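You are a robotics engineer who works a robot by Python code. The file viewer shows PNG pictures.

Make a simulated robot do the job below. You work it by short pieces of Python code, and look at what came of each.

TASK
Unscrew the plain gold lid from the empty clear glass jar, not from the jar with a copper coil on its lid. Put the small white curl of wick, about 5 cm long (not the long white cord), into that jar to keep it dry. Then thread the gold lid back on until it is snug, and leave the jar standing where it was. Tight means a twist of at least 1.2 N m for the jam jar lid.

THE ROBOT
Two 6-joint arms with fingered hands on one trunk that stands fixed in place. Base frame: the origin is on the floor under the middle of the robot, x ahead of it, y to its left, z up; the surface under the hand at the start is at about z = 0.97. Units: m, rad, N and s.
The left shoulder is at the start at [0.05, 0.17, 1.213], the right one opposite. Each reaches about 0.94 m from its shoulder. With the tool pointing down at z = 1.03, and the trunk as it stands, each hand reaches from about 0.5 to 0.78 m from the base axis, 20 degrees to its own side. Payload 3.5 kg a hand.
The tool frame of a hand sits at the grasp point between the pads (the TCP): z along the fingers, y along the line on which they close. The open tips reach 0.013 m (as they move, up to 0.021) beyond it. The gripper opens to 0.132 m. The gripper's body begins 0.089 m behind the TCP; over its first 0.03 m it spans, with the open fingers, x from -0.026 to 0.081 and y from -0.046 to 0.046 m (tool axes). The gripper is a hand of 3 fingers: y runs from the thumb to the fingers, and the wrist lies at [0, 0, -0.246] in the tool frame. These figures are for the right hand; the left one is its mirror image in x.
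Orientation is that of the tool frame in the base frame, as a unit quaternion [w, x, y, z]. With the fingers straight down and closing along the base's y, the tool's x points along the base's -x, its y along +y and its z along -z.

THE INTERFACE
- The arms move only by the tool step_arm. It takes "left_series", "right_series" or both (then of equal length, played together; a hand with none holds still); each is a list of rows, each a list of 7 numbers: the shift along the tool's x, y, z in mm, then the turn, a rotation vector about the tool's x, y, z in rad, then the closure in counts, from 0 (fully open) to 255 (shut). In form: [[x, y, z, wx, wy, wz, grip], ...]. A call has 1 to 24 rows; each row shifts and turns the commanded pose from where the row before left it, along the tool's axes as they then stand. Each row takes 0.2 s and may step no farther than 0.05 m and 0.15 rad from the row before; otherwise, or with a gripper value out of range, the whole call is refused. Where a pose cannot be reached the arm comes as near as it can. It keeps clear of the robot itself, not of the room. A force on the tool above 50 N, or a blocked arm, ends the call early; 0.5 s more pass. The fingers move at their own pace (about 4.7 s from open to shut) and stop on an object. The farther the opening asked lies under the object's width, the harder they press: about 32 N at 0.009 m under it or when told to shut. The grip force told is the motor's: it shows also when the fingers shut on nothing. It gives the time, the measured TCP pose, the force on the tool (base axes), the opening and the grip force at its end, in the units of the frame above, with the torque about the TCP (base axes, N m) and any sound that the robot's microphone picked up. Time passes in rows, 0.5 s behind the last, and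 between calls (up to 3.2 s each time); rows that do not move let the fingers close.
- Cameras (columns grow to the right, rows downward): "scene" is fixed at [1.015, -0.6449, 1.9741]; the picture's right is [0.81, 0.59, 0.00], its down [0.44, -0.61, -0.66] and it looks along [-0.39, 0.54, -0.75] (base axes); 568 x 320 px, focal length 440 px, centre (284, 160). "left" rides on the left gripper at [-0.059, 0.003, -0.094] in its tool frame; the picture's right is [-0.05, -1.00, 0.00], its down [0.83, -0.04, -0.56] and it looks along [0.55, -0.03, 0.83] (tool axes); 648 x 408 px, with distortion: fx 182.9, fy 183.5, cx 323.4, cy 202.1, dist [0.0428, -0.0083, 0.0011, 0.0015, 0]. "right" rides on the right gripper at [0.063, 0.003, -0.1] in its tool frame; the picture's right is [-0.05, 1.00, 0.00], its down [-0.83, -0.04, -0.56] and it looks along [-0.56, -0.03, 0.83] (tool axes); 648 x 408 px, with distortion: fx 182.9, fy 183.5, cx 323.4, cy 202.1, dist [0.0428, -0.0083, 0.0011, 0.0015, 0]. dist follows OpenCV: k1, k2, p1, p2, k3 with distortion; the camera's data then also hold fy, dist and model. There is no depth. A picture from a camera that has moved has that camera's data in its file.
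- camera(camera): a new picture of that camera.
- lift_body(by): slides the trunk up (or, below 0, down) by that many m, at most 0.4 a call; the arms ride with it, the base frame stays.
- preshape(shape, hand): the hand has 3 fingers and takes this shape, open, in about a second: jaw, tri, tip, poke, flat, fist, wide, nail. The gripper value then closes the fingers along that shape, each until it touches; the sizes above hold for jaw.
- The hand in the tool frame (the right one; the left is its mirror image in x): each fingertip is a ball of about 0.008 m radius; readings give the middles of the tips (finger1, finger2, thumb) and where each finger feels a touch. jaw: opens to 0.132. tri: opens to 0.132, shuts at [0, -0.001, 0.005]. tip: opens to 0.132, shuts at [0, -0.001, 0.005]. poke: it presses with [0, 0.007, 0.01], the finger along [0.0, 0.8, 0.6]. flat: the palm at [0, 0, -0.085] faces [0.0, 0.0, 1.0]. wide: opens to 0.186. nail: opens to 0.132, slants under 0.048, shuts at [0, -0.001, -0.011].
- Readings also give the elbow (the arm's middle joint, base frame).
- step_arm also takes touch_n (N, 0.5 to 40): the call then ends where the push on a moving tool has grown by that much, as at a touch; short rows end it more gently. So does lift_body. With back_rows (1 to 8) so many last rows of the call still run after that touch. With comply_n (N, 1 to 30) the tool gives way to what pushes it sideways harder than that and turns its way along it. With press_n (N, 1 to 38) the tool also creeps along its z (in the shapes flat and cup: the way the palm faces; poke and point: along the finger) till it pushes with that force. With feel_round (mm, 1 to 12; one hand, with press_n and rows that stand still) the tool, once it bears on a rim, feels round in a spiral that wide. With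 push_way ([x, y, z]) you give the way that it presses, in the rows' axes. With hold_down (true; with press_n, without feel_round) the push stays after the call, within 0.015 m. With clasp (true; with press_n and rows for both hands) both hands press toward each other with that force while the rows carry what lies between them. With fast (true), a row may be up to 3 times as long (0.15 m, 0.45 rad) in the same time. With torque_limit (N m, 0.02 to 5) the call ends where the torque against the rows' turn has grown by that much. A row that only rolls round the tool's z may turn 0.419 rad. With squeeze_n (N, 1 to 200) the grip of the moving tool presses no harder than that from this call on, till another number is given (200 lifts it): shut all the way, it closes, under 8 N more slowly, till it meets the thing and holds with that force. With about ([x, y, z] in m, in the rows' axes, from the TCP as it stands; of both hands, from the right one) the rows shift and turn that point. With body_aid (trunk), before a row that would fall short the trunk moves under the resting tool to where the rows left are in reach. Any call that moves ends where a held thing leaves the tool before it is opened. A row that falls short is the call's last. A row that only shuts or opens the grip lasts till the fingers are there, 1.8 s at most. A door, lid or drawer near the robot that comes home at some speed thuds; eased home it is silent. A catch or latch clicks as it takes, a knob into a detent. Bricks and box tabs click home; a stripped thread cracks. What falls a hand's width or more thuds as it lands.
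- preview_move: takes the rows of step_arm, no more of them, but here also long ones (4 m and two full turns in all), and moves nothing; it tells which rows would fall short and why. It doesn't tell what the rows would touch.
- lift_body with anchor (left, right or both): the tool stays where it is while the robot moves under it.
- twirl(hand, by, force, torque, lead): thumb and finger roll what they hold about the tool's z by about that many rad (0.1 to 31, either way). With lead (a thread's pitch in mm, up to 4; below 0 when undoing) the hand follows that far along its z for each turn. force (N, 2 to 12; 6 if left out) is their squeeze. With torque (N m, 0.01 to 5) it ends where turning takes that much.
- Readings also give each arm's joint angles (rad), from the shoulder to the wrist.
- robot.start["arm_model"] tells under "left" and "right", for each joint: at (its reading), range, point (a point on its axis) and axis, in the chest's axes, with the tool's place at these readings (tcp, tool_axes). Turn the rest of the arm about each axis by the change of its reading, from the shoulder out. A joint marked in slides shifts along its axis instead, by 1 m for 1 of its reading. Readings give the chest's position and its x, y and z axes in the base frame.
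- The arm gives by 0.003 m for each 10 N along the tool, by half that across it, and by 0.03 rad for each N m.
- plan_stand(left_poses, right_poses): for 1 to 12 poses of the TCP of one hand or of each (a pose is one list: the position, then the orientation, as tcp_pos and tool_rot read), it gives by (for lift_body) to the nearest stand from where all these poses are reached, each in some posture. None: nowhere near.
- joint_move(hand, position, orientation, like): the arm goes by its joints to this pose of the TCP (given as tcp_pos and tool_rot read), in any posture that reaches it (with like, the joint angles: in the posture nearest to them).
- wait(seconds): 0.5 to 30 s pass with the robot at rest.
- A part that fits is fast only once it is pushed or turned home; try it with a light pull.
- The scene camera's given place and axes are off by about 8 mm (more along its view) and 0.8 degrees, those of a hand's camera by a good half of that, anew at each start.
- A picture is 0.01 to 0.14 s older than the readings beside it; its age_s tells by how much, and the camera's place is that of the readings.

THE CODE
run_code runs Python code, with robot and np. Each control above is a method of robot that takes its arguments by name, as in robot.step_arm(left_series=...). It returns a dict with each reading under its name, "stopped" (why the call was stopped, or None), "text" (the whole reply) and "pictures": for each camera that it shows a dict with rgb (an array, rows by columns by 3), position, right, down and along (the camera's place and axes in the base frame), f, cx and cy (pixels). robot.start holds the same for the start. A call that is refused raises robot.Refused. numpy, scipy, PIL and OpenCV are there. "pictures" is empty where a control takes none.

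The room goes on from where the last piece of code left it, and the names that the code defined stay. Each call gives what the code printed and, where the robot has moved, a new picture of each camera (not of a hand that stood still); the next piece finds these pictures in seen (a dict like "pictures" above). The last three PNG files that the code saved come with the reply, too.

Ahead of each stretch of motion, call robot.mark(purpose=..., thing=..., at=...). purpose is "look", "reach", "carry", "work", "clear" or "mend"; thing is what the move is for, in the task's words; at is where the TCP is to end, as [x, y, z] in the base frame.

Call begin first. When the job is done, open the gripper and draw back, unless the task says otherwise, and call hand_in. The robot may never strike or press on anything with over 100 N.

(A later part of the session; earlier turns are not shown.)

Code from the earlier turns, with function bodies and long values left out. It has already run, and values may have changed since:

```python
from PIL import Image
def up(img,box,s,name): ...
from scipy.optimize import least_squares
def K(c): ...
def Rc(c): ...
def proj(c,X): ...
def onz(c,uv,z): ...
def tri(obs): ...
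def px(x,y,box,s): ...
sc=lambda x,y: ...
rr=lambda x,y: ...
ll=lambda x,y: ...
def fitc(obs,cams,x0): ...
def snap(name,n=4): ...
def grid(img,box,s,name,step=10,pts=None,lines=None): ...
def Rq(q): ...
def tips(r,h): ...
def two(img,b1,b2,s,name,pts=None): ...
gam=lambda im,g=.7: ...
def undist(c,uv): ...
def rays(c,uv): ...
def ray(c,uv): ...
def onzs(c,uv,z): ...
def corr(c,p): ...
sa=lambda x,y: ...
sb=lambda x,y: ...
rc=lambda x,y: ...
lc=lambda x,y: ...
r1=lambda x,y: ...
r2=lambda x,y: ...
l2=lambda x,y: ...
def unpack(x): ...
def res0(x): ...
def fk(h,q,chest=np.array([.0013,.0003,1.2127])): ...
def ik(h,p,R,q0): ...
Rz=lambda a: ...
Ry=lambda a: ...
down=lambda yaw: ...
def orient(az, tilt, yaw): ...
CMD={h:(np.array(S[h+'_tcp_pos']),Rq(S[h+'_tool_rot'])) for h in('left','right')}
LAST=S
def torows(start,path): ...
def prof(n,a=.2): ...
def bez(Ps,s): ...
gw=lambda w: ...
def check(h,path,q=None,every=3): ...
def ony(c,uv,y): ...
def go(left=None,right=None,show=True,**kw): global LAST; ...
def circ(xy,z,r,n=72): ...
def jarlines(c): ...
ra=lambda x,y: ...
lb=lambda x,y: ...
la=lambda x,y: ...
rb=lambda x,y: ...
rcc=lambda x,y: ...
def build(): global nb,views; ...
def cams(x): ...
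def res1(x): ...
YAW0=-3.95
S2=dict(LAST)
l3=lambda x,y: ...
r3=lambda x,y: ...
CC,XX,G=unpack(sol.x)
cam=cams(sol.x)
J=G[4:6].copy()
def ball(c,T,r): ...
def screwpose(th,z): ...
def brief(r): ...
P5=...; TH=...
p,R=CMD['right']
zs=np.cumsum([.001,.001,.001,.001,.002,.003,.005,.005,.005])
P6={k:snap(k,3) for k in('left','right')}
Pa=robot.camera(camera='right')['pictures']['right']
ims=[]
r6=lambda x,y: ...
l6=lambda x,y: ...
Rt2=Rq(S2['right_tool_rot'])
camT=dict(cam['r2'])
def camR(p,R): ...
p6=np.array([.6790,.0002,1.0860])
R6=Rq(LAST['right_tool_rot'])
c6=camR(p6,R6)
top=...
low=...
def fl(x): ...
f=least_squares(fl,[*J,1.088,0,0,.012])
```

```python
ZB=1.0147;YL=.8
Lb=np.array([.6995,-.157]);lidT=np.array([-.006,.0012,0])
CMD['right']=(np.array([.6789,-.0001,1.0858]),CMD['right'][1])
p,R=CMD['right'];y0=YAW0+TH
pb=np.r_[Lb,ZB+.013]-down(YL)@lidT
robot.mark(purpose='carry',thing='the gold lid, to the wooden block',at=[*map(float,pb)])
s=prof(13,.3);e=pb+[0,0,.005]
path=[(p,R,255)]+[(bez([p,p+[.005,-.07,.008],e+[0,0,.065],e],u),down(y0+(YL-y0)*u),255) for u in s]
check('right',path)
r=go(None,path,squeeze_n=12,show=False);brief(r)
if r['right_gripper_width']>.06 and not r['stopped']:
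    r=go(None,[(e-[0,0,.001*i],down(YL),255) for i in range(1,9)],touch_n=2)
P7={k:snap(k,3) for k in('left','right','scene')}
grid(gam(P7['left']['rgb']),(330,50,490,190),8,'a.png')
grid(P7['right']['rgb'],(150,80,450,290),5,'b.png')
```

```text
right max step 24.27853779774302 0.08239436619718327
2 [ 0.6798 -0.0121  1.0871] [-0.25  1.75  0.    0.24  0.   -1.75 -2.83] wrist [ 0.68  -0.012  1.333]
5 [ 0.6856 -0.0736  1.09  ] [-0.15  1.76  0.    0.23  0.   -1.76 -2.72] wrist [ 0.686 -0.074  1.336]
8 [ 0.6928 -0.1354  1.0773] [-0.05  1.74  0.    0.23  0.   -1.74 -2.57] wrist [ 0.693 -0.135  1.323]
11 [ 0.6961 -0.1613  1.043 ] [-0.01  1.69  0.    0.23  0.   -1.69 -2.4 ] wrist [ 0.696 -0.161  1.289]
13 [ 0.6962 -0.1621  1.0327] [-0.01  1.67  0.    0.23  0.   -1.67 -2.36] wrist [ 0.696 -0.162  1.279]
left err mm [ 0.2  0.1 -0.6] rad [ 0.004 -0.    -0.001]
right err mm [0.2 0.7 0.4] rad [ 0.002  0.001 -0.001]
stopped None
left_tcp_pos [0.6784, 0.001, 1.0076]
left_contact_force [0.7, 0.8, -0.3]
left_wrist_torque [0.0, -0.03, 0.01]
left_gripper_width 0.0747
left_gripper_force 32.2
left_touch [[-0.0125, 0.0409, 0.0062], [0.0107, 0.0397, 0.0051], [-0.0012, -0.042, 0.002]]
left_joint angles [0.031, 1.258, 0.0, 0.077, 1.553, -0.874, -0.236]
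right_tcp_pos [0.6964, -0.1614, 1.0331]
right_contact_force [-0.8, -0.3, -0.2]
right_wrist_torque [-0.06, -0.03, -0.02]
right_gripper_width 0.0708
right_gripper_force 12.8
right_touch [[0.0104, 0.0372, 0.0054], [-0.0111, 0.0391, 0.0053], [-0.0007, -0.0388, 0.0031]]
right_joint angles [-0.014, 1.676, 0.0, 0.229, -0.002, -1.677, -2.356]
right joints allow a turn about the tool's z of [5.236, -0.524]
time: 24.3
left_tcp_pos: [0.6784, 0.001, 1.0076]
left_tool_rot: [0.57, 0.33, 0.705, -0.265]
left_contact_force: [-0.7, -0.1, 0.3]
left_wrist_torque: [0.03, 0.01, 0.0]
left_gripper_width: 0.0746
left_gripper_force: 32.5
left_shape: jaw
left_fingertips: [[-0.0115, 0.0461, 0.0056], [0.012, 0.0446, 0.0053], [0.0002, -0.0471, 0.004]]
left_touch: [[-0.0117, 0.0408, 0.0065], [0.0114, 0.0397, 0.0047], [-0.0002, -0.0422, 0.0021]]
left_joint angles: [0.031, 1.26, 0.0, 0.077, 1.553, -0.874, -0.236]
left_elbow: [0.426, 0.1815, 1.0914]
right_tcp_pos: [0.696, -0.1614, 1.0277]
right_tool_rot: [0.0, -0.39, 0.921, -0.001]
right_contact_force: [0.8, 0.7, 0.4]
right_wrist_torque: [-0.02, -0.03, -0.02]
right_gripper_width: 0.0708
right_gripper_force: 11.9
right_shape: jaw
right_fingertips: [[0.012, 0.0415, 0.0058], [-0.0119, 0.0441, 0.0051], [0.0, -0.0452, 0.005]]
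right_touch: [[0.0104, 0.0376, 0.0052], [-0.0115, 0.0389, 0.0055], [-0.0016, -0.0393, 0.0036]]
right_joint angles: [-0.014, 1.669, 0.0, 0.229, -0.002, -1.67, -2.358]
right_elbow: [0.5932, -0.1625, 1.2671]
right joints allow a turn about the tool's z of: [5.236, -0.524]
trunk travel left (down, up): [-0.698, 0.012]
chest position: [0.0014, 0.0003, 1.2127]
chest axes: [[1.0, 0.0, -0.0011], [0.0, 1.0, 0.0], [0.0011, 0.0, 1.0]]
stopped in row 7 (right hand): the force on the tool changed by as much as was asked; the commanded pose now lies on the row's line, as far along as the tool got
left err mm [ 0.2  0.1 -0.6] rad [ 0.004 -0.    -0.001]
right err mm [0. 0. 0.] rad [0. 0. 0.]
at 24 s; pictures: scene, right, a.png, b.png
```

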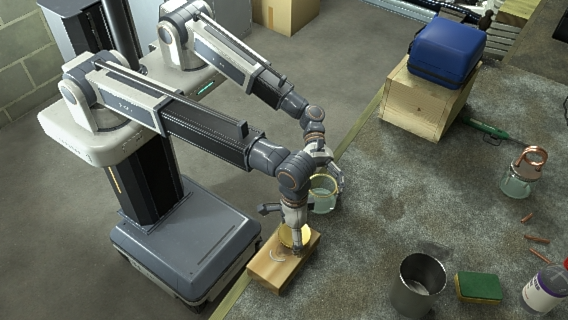

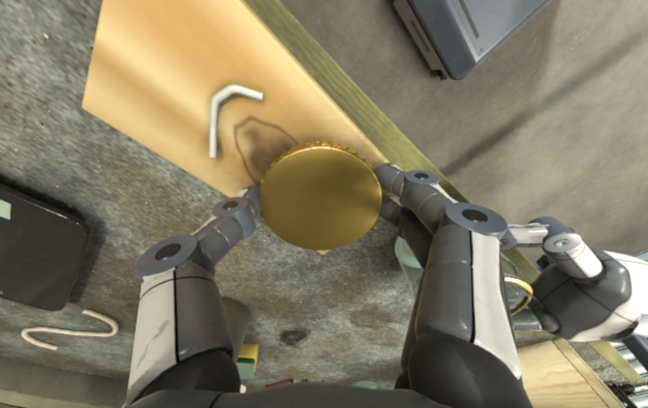

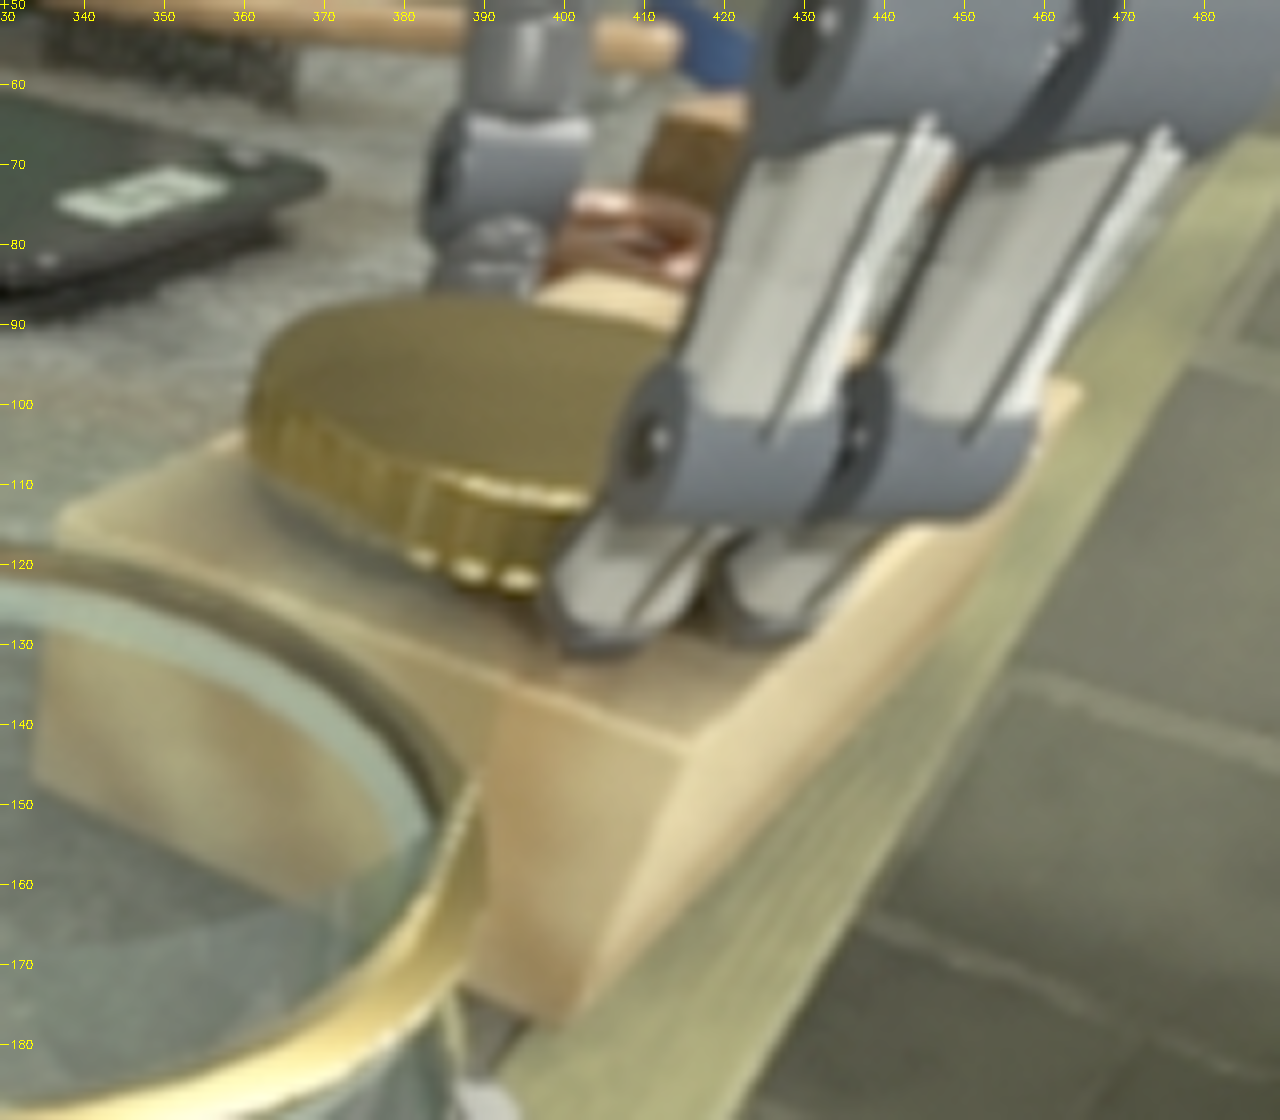

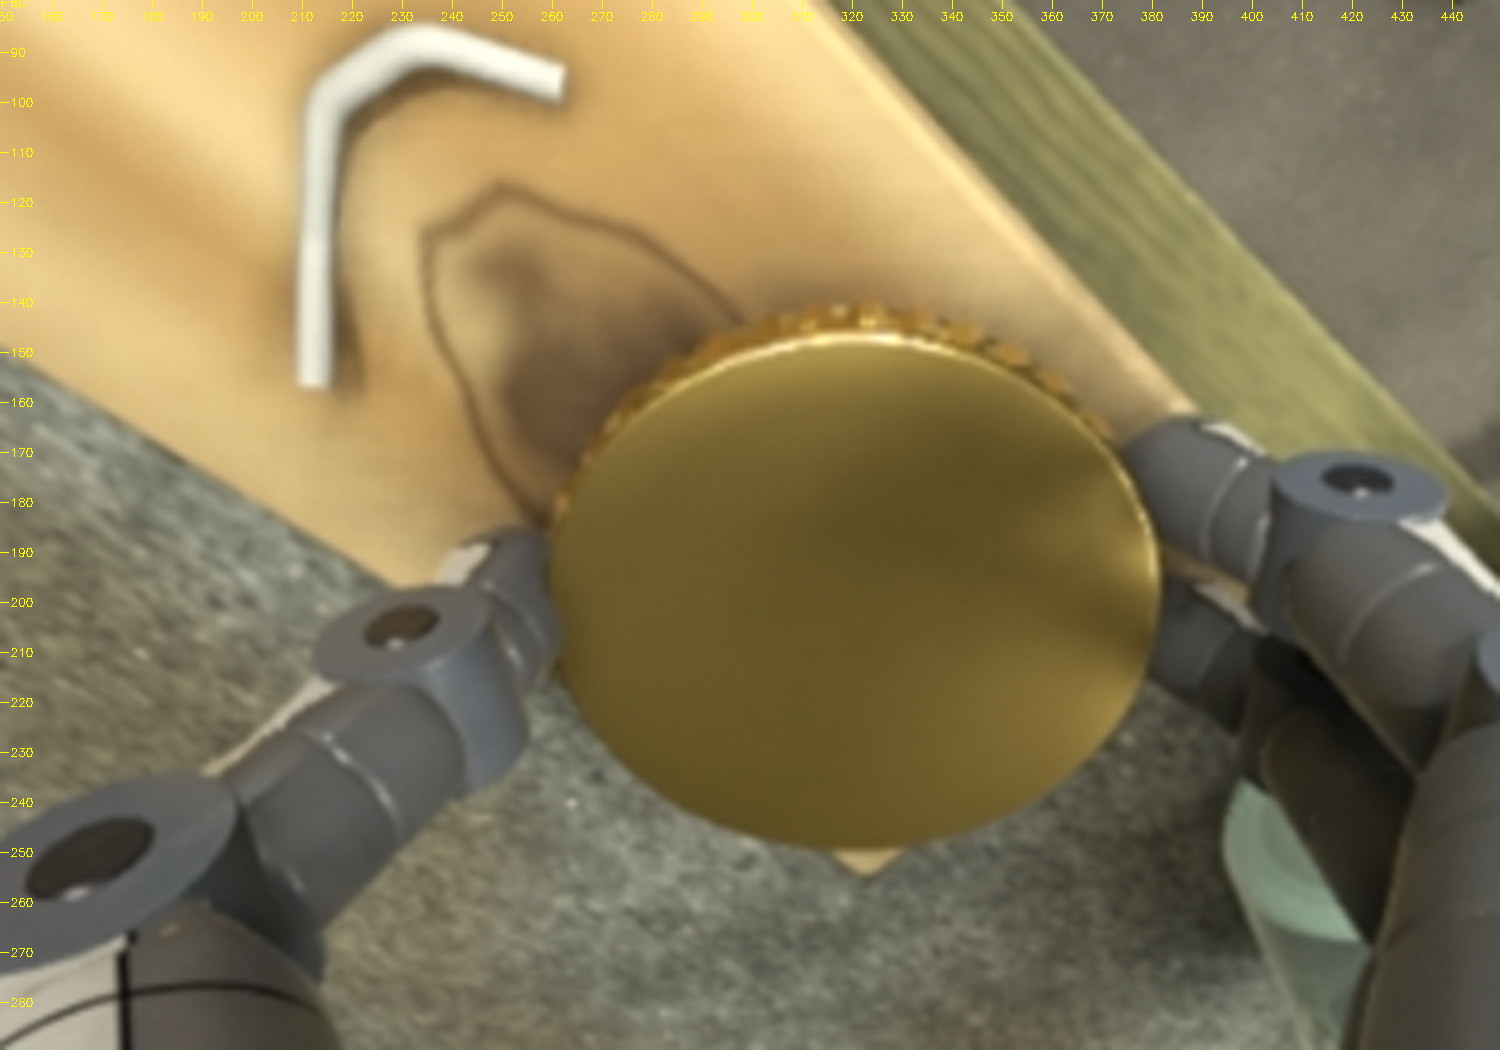

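```python
S7=dict(LAST)
def best(r,Px,h='right'):
    R=Rq(r[h+'_tool_rot']);a=np.array(r[h+'_tcp_pos']);b=Px['position']-R@np.array([.0628,.003,-.0996]);c=fk(h,r[h+'_joint angles'])[0]+[.0006,.0004,-.0022]
    print('tcp/cam/fk',a,b,c);return (a+b+c)/3,R
p7,R7=best(S7,P7['right']);c7=camR(p7,R7)
r7=lambda x,y:px(x,y,(150,80),5)
W=[]
for a,b,c in[((560,82),(868,684),(643,294)),((425,42),(968,660),(635,255)),((326,103),(1047,570),(570,240)),((316,235),(1065,485),(490,235)),((314,385),(1108,398),(428,193))]:
    X,e=tri([(c7,r7(*a)),(cam['r1'],ra(*b)),(cam['l1'],lb(*c))]);print(X,e,onz(c7,r7(*a),X[2]));W.append(X)
W=np.array(W);print('len',np.linalg.norm(np.diff(W,axis=0),axis=1))
print('dia',np.linalg.norm(onz(c7,r7(298,300),1.02)-onz(c7,r7(331,300),1.02)))
print('spot',onz(c7,r7(510,270),ZB),XX['spot'],'corner',onz(c7,r7(868,880),ZB),XX['bFL'])
```

```text
tcp/cam/fk [ 0.696  -0.1614  1.0277] [ 0.6956 -0.1608  1.0284] [ 0.6963 -0.1607  1.0293]
[ 0.6753 -0.2206  1.0176] [0.0003, 0.0005, 0.0004] [ 0.6754 -0.2203  1.0176]
[ 0.6813 -0.2314  1.0196] [0.0002, 0.0008, 0.0009] [ 0.6811 -0.2314  1.0196]
[ 0.6946 -0.2369  1.0173] [0.0007, 0.0005, 0.001] [ 0.6938 -0.2369  1.0173]
[ 0.7071 -0.232   1.0167] [0.0003, 0.001, 0.001] [ 0.7073 -0.2323  1.0167]
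[ 0.7188 -0.224   1.0229] [0.001, 0.0005, 0.001] [ 0.72   -0.2238  1.0229]
len [0.0125 0.0145 0.0134 0.0155]
dia 0.0036827916153131025
spot [ 0.6965 -0.2149  1.0147] [ 0.6956 -0.2149  1.0146] corner [ 0.7466 -0.1107  1.0147] [ 0.7458 -0.1095  1.0145]
at 24 s; pictures: none, as the robot has not moved
```

```python
CMD['right']=(np.array([.6961,-.1613,1.0279]),down(YL));p=CMD['right'][0]
Wk=np.array([.6940,-.2360])
robot.mark(purpose='clear',thing='the gold lid',at=[float(p[0]),float(p[1]),1.05])
r=go(None,[(p,down(YL),gw(.093))],show=False);brief(r)
robot.mark(purpose='reach',thing='the small white curl of wick',at=[*map(float,Wk),1.015])
e=np.r_[Wk,1.068];s=prof(10,.3)
path=[(bez([p,p+[0,0,.045],p+[0,-.01,.045],e],u),down(YL*(1-u**2)),gw(.093+.02*u)) for u in s]
check('right',path)
r=go(None,path,show=False)
r=robot.preshape(shape='nail',hand='right');LAST={**LAST,**r};print(r['text'])
P8={k:snap(k,3) for k in('left','right')}
grid(P8['right']['rgb'],(200,80,500,290),5,'b.png')
```

```text
left err mm [ 0.2  0.1 -0.6] rad [ 0.004 -0.    -0.001]
right err mm [ 0.7  0.3 -0.5] rad [-0.002 -0.001  0.001]
stopped None
left_tcp_pos [0.6784, 0.001, 1.0076]
left_contact_force [0.3, -0.4, 0.4]
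left_mean force [-0.28, 0.0, 0.16]
left_wrist_torque [0.03, 0.02, 0.03]
left_gripper_width 0.0746
left_gripper_force 31.6
left_touch [[-0.0115, 0.0404, 0.0057], [0.0111, 0.0405, 0.0052], [0.0002, -0.042, 0.0021]]
left_joint angles [0.031, 1.26, 0.0, 0.077, 1.553, -0.874, -0.236]
right_tcp_pos [0.6968, -0.161, 1.0274]
right_contact_force [-0.1, 0.5, 0.0]
right_mean force [-0.05, -0.19, 0.57]
right_wrist_torque [0.0, -0.01, 0.0]
right_gripper_width 0.0952
right_gripper_force 0.1
right_joint angles [-0.012, 1.667, 0.0, 0.229, -0.002, -1.669, -2.36]
right joints allow a turn about the tool's z of [5.236, -0.524]
right max step 17.490427977850516 0.16326530612244902
2 [ 0.6961 -0.1631  1.051 ] [-0.01  1.7   0.    0.23  0.   -1.7  -2.32] wrist [ 0.696 -0.163  1.297]
5 [ 0.6955 -0.1856  1.0695] [ 0.02  1.73  0.    0.23 -0.   -1.73 -2.06] wrist [ 0.696 -0.186  1.316]
8 [ 0.6941 -0.2315  1.0683] [ 0.1   1.72  0.    0.24 -0.   -1.73 -1.7 ] wrist [ 0.694 -0.231  1.314]
9 [ 0.694 -0.236  1.068] [ 0.1   1.72  0.    0.24 -0.   -1.73 -1.67] wrist [ 0.694 -0.236  1.314]
Traceback (most recent call last):
  File "code22", line 10, in <module>
    r=go(None,path,show=False)
  File "code9", line 8, in go
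    r=robot.step_arm(**a,**kw);LAST={**LAST,**r}
Refused: row 7 steps farther than a row can; nothing moved
at 26 s; pictures: scene, right
```

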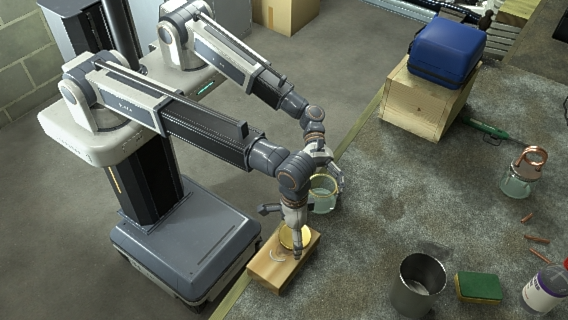

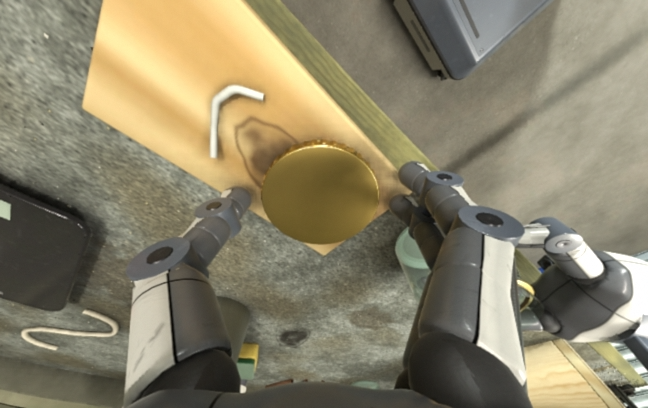

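```python
P7b=snap('right',3);S7b=dict(LAST)
s=prof(12,.3)
path=[(bez([p,p+[0,0,.045],p+[0,-.01,.045],e],u),down(YL*(1-u**1.7)),gw(.093+.02*u)) for u in s]
check('right',path,every=20)
r=go(None,path,show=False)
r=robot.preshape(shape='nail',hand='right');LAST={**LAST,**r};print(r['text'])
P8={k:snap(k,3) for k in('left','right')};S8=dict(LAST)
grid(P8['right']['rgb'],(200,80,500,290),5,'b.png')
grid(P7b['rgb'],(240,120,410,270),8,'a.png')
```

```text
right max step 15.260163082521172 0.13325513949556936
11 [ 0.694 -0.236  1.068] [ 0.1   1.72  0.    0.24 -0.   -1.73 -1.67] wrist [ 0.694 -0.236  1.314]
left err mm [ 0.2 -0.  -0.6] rad [ 0.004 -0.    -0.001]
right err mm [ 0.1 -1.4  0.9] rad [-0.004 -0.004 -0.002]
time: 29.4
left_tcp_pos: [0.6784, 0.0009, 1.0076]
left_tool_rot: [0.57, 0.33, 0.705, -0.265]
left_contact_force: [-1.0, 0.4, -0.6]
left_wrist_torque: [0.02, -0.02, -0.01]
left_gripper_width: 0.0746
left_gripper_force: 31.8
left_shape: jaw
left_fingertips: [[-0.0115, 0.0461, 0.0056], [0.012, 0.0446, 0.0053], [0.0002, -0.0471, 0.004]]
left_touch: [[-0.0125, 0.0418, 0.0056], [0.0108, 0.0402, 0.0049], [-0.0002, -0.0415, 0.0016]]
left_joint angles: [0.031, 1.26, 0.0, 0.077, 1.553, -0.874, -0.236]
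left_elbow: [0.4285, 0.1805, 1.0904]
right_tcp_pos: [0.6938, -0.2379, 1.0688]
right_tool_rot: [0.002, 0.001, 1.0, -0.002]
right_contact_force: [-0.1, 0.9, 0.4]
right_wrist_torque: [0.01, -0.01, 0.04]
right_gripper_width: 0.1321
right_gripper_force: 0.1
right_shape: nail
right_fingertips: [[0.012, 0.0739, 0.0054], [-0.0124, 0.0738, 0.0048], [-0.0006, -0.0756, 0.003]]
right_joint angles: [0.103, 1.73, 0.0, 0.232, -0.002, -1.724, -1.672]
right_elbow: [0.5921, -0.2246, 1.3018]
trunk travel left (down, up): [-0.698, 0.012]
chest position: [0.0014, 0.0002, 1.2127]
chest axes: [[1.0, 0.0, -0.0011], [0.0, 1.0, 0.0001], [0.0011, -0.0001, 1.0]]
at 29 s; pictures: scene, right, b.png, a.png
```

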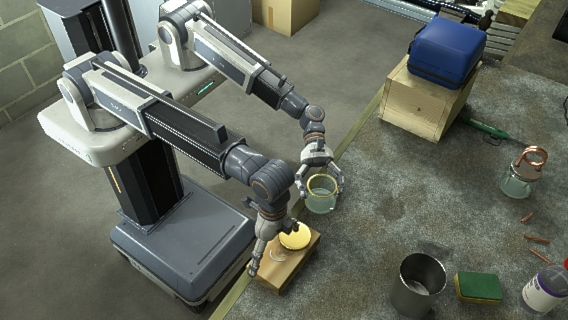

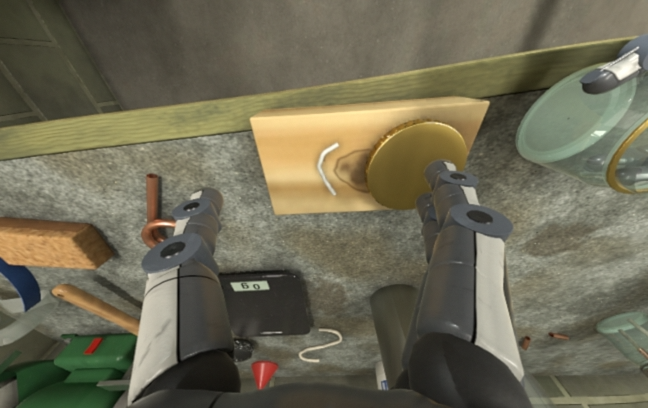

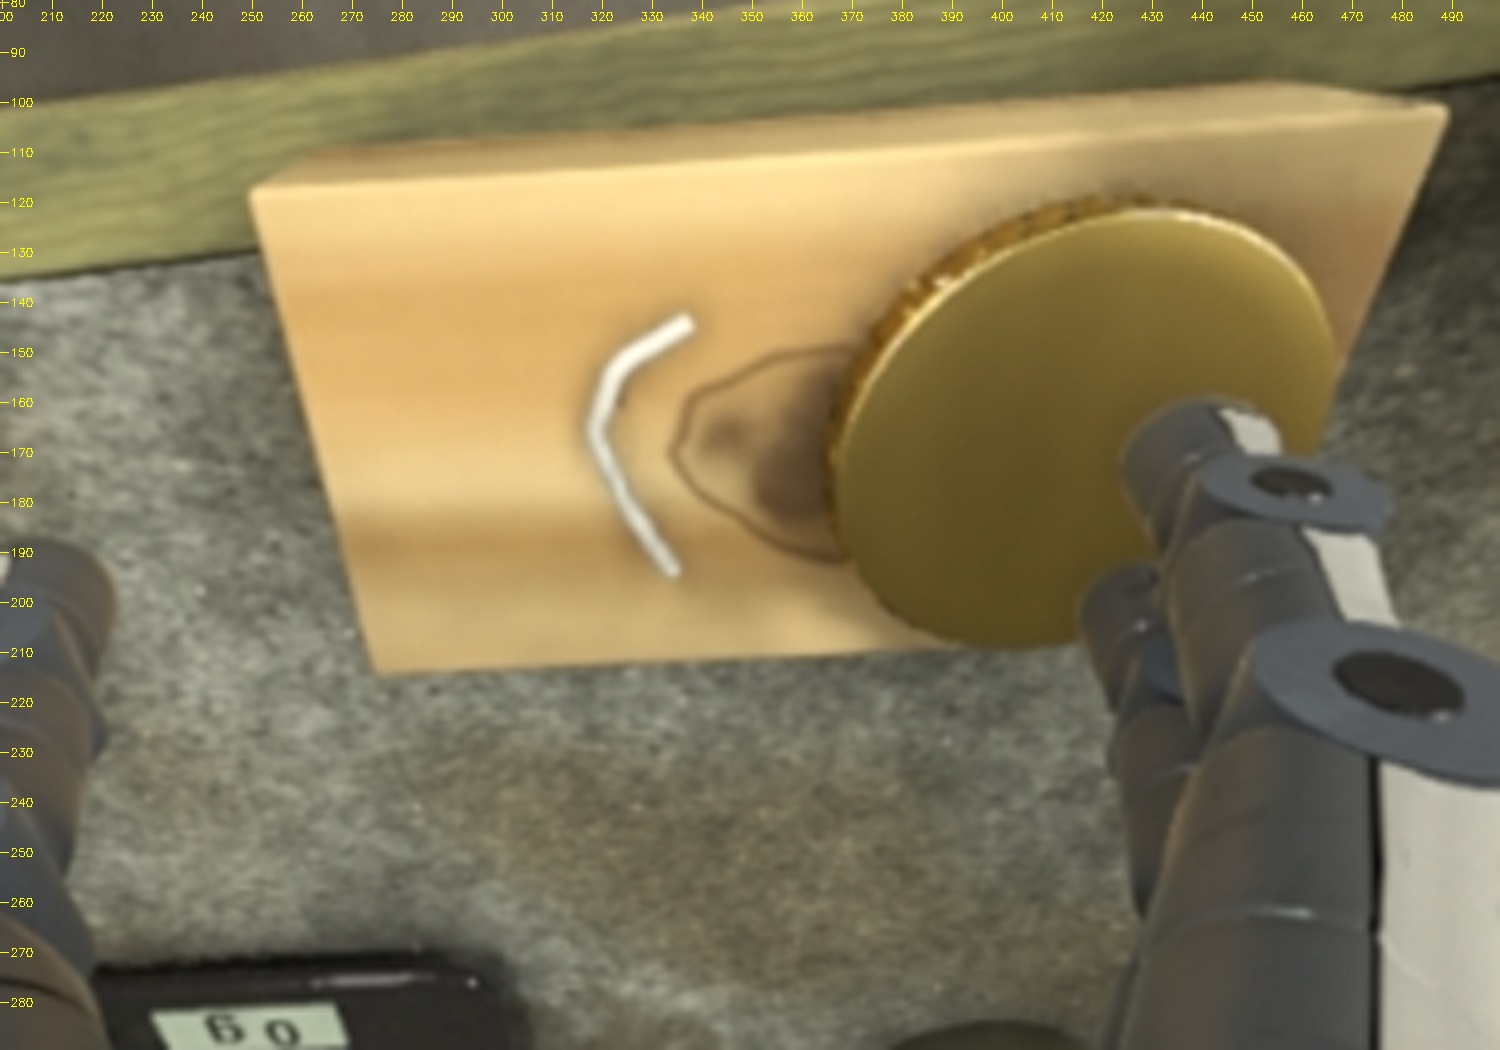

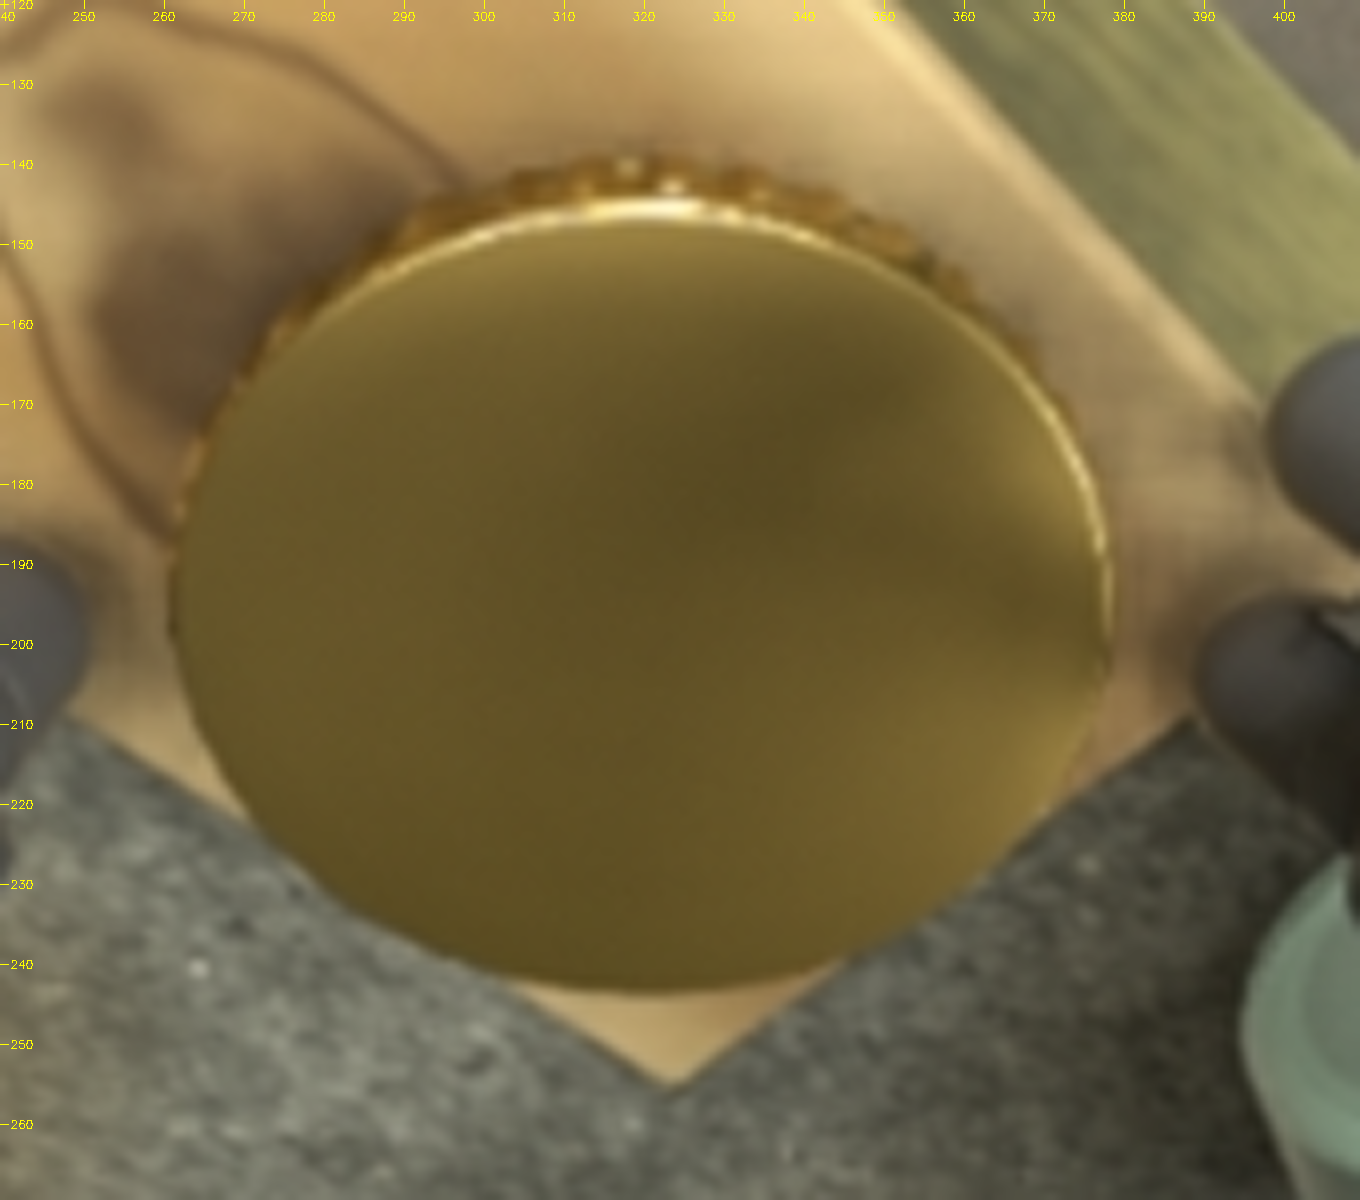

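```python
p8,R8=best(S8,P8['right']);c8=camR(p8,R8);r8=lambda x,y:px(x,y,(200,80),5)
print('wick mid',onz(c8,r8(597,430),1.0172))
CMD['right']=(np.array([.6940,-.2370,1.0686]),down(0));p=CMD['right'][0];e=np.r_[Wk,1.033]
s=prof(20,.3)**1.5
r=go(None,[(p+(e-p)*u,down(0),gw(.017)) for u in s],touch_n=4)
P9={k:snap(k,3) for k in('left','right')};S9=dict(LAST)
grid(P9['right']['rgb'],(250,130,400,260),8,'a.png')
grid(gam(P9['left']['rgb']),(360,40,490,150),10,'b.png')
```

```text
tcp/cam/fk [ 0.6938 -0.2379  1.0688] [ 0.6934 -0.2367  1.0687] [ 0.6924 -0.2361  1.069 ]
wick mid [ 0.6927 -0.2381  1.0172]
time: 36.1
left_tcp_pos: [0.6784, 0.0009, 1.0076]
left_tool_rot: [0.57, 0.33, 0.705, -0.265]
left_contact_force: [-0.5, -0.8, -1.1]
left_wrist_torque: [-0.02, -0.01, 0.02]
left_gripper_width: 0.0746
left_gripper_force: 32.0
left_shape: jaw
left_fingertips: [[-0.0115, 0.0461, 0.0056], [0.012, 0.0446, 0.0053], [0.0002, -0.0471, 0.004]]
left_touch: [[-0.0118, 0.0407, 0.0062], [0.0113, 0.0392, 0.0048], [-0.0006, -0.0419, 0.0024]]
left_joint angles: [0.031, 1.26, 0.0, 0.077, 1.553, -0.874, -0.236]
left_elbow: [0.4285, 0.1805, 1.0904]
right_tcp_pos: [0.6937, -0.2358, 1.0337]
right_tool_rot: [0.002, 0.001, 1.0, -0.002]
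right_contact_force: [0.6, 0.1, -0.2]
right_wrist_torque: [0.01, 0.01, 0.03]
right_gripper_width: 0.0163
right_gripper_force: 0.1
right_shape: nail
right_fingertips: [[0.0123, 0.016, -0.0106], [-0.0118, 0.0162, -0.0113], [0.0002, -0.0169, -0.0117]]
right_joint angles: [0.101, 1.676, 0.0, 0.229, 0.0, -1.67, -1.67]
right_elbow: [0.5901, -0.2241, 1.267]
right joints allow a turn about the tool's z of: [4.538, -1.222]
trunk travel left (down, up): [-0.698, 0.012]
chest position: [0.0014, 0.0002, 1.2127]
chest axes: [[1.0, 0.0, -0.0011], [0.0, 1.0, 0.0001], [0.0011, -0.0001, 1.0]]
left err mm [ 0.2 -0.  -0.6] rad [ 0.004 -0.    -0.001]
right err mm [-0.3  0.2  0.7] rad [-0.004 -0.004 -0.002]
at 36 s; pictures: scene, right, a.png, b.png
```

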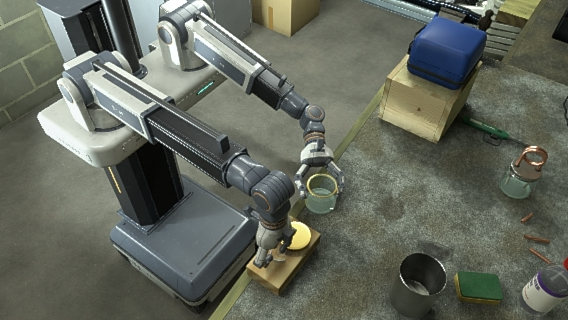

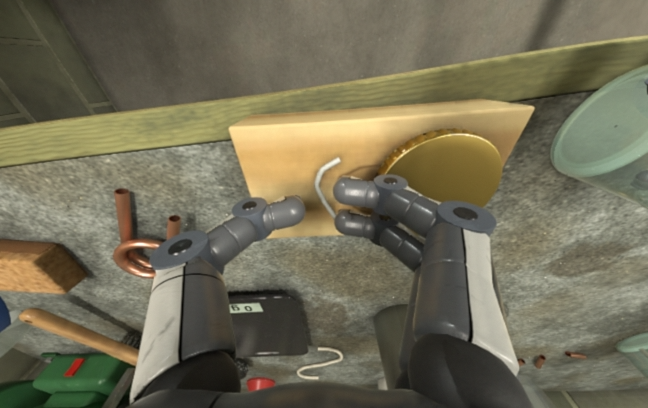

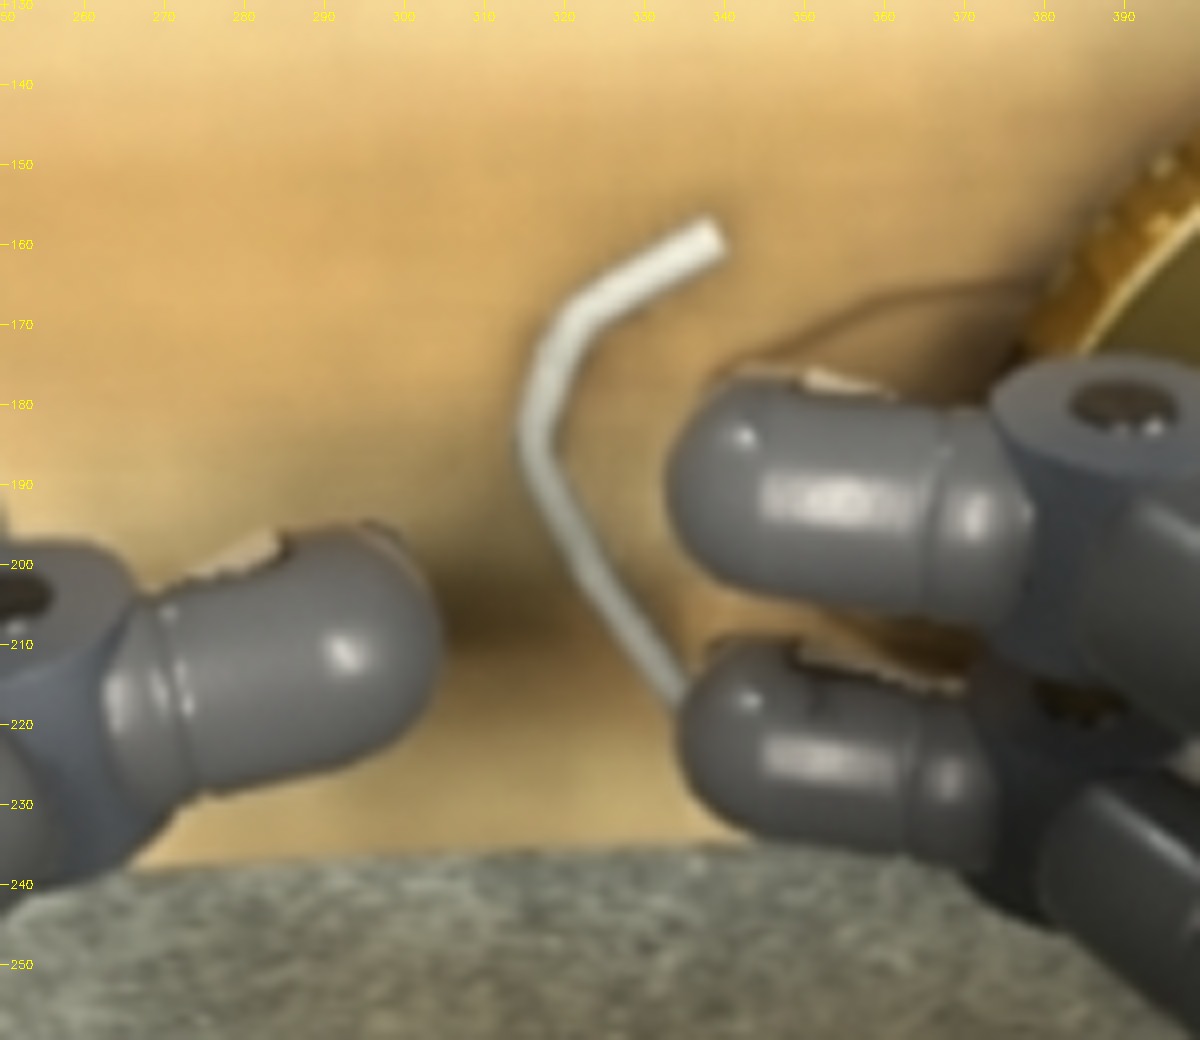

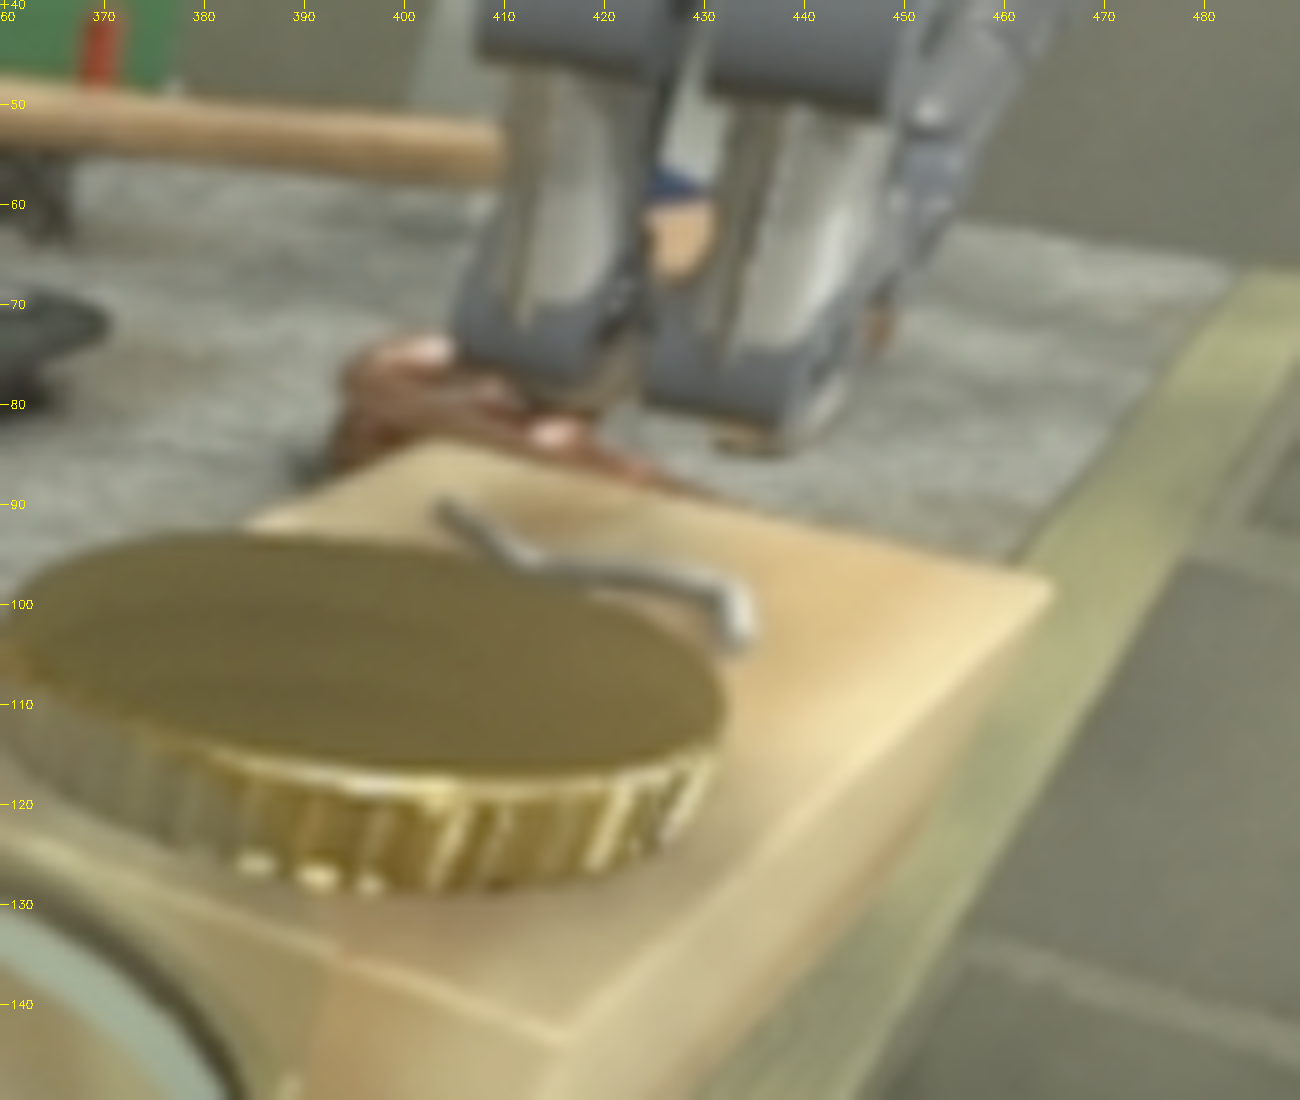

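```python
p9,R9=best(S9,P9['right']);c9=camR(p9,R9);r9=lambda x,y:px(x,y,(250,130),8)
def onx(uv,x):
    d=rays(camT,uv)[0];o=camT['position'];return o+d*(x-o[0])/d[0]
for x in(.021,.022,.023):print('knuckle',onx(r9(1122,407),x),'rim',onx(r9(1115,355),x),onx(r9(992,405),x),onx(r9(1140,478),x))
Wn=np.array([onz(c9,r9(*a),z) for a,z in zip([(715,237),(577,317),(533,440),(588,570),(680,705)],W[:,2])]);print(Wn)
r7b=lambda x,y:px(x,y,(240,120),8)
p7b,R7b=best(S7b,P7b);c7b=camR(p7b,R7b)
l9=lambda x,y:px(x,y,(360,40),10)
ob={'a':[r7b(*q) for q in[(168,610),(235,800),(380,930),(650,996),(850,958),(1030,830),(1114,620),(1050,400),(660,197),(290,335)]],
    'b':[r8(*q) for q in[(835,500),(880,605),(1010,650),(1335,350),(1280,250),(1140,206),(930,290)]],
    'c':[l9(*q) for q in[(30,575),(200,530),(450,552),(640,612),(728,705),(450,790)]]}
print(fitc(ob,{'a':c7b,'b':c8,'c':cam['l2']},[.7,-.157,1.026,.039]))
```

```text
tcp/cam/fk [ 0.6937 -0.2358  1.0337] [ 0.6948 -0.2356  1.0323] [ 0.6943 -0.2345  1.0338]
knuckle [ 0.021   0.0354 -0.0202] rim [ 0.021   0.0371 -0.0131] [ 0.021   0.028  -0.0191] [ 0.021   0.0339 -0.0285]
knuckle [ 0.022   0.0347 -0.022 ] rim [ 0.022   0.0364 -0.0152] [ 0.022   0.0274 -0.021 ] [ 0.022   0.0332 -0.0302]
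knuckle [ 0.023   0.034  -0.0239] rim [ 0.023   0.0356 -0.0172] [ 0.023   0.0269 -0.0229] [ 0.023   0.0325 -0.0319]
[[ 0.675  -0.2216  1.0176]
 [ 0.6804 -0.2332  1.0196]
 [ 0.693  -0.2379  1.0173]
 [ 0.7075 -0.2337  1.0167]
 [ 0.7193 -0.2256  1.0229]]
tcp/cam/fk [ 0.6968 -0.161   1.0274] [ 0.6959 -0.1613  1.0279] [ 0.6962 -0.162   1.028 ]
(array([ 0.7001, -0.1579,  1.025 ,  0.0394]), array([-0.0005, -0.0003,  0.0001,  0.0001,  0.0003,  0.0002, -0.0003, -0.0006, -0.0007, -0.0012,  0.0003,  0.0004, -0.0006, -0.0006, -0.0005,  0.0005,  0.0018,
        0.0002,  0.0005,  0.0001,  0.0003, -0.0003,  0.0007]))
at 36 s; pictures: none, as the robot has not moved
```

```python
CMD['right']=(p9.copy(),down(0));p=p9.copy();Wk=np.array([.6975,-.2340])
e=np.r_[Wk,1.0175]
path=[(bez([p,np.r_[Wk,1.027],e],u),down(0),gw(.0135)) for u in prof(5,.3)]+[(e-[0,0,.001*i],down(0),gw(.0135)) for i in range(1,9)]
r=go(None,path,touch_n=2)
P10={k:snap(k,3) for k in('left','right')};S10=dict(LAST)
grid(P10['right']['rgb'],(250,130,420,260),8,'a.png')
grid(gam(P10['left']['rgb']),(360,40,490,150),10,'b.png')
```

```text
time: 38.2
left_tcp_pos: [0.6784, 0.0009, 1.0076]
left_tool_rot: [0.57, 0.33, 0.705, -0.265]
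left_contact_force: [0.0, -0.1, -0.5]
left_wrist_torque: [0.02, 0.01, 0.0]
left_gripper_width: 0.0746
left_gripper_force: 32.1
left_shape: jaw
left_fingertips: [[-0.0115, 0.0461, 0.0056], [0.012, 0.0446, 0.0053], [0.0002, -0.0471, 0.004]]
left_touch: [[-0.0115, 0.0405, 0.0053], [0.0105, 0.0404, 0.0051], [0.0007, -0.0418, 0.0022]]
left_joint angles: [0.031, 1.26, 0.0, 0.077, 1.553, -0.874, -0.236]
left_elbow: [0.4285, 0.1805, 1.0904]
right_tcp_pos: [0.6965, -0.2338, 1.0175]
right_tool_rot: [0.002, 0.001, 1.0, -0.002]
right_contact_force: [0.1, -0.8, 0.3]
right_wrist_torque: [0.0, 0.01, 0.01]
right_gripper_width: 0.0127
right_gripper_force: 0.0
right_shape: nail
right_fingertips: [[0.0119, 0.0137, -0.0114], [-0.0117, 0.0137, -0.0116], [-0.0004, -0.0169, -0.0122]]
right_joint angles: [0.098, 1.651, 0.0, 0.23, 0.0, -1.646, -1.667]
right_elbow: [0.5982, -0.2241, 1.257]
right joints allow a turn about the tool's z of: [4.538, -1.222]
trunk travel left (down, up): [-0.698, 0.012]
chest position: [0.0014, 0.0002, 1.2127]
chest axes: [[1.0, 0.0, -0.0011], [0.0, 1.0, 0.0001], [0.0011, -0.0001, 1.0]]
stopped in row 8 (right hand): the force on the tool changed by as much as was asked; the commanded pose now lies on the row's line, as far along as the tool got
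left err mm [ 0.2 -0.  -0.6] rad [ 0.004 -0.    -0.001]
right err mm [0. 0. 0.] rad [0. 0. 0.]
at 38 s; pictures: scene, right, a.png, b.png
```

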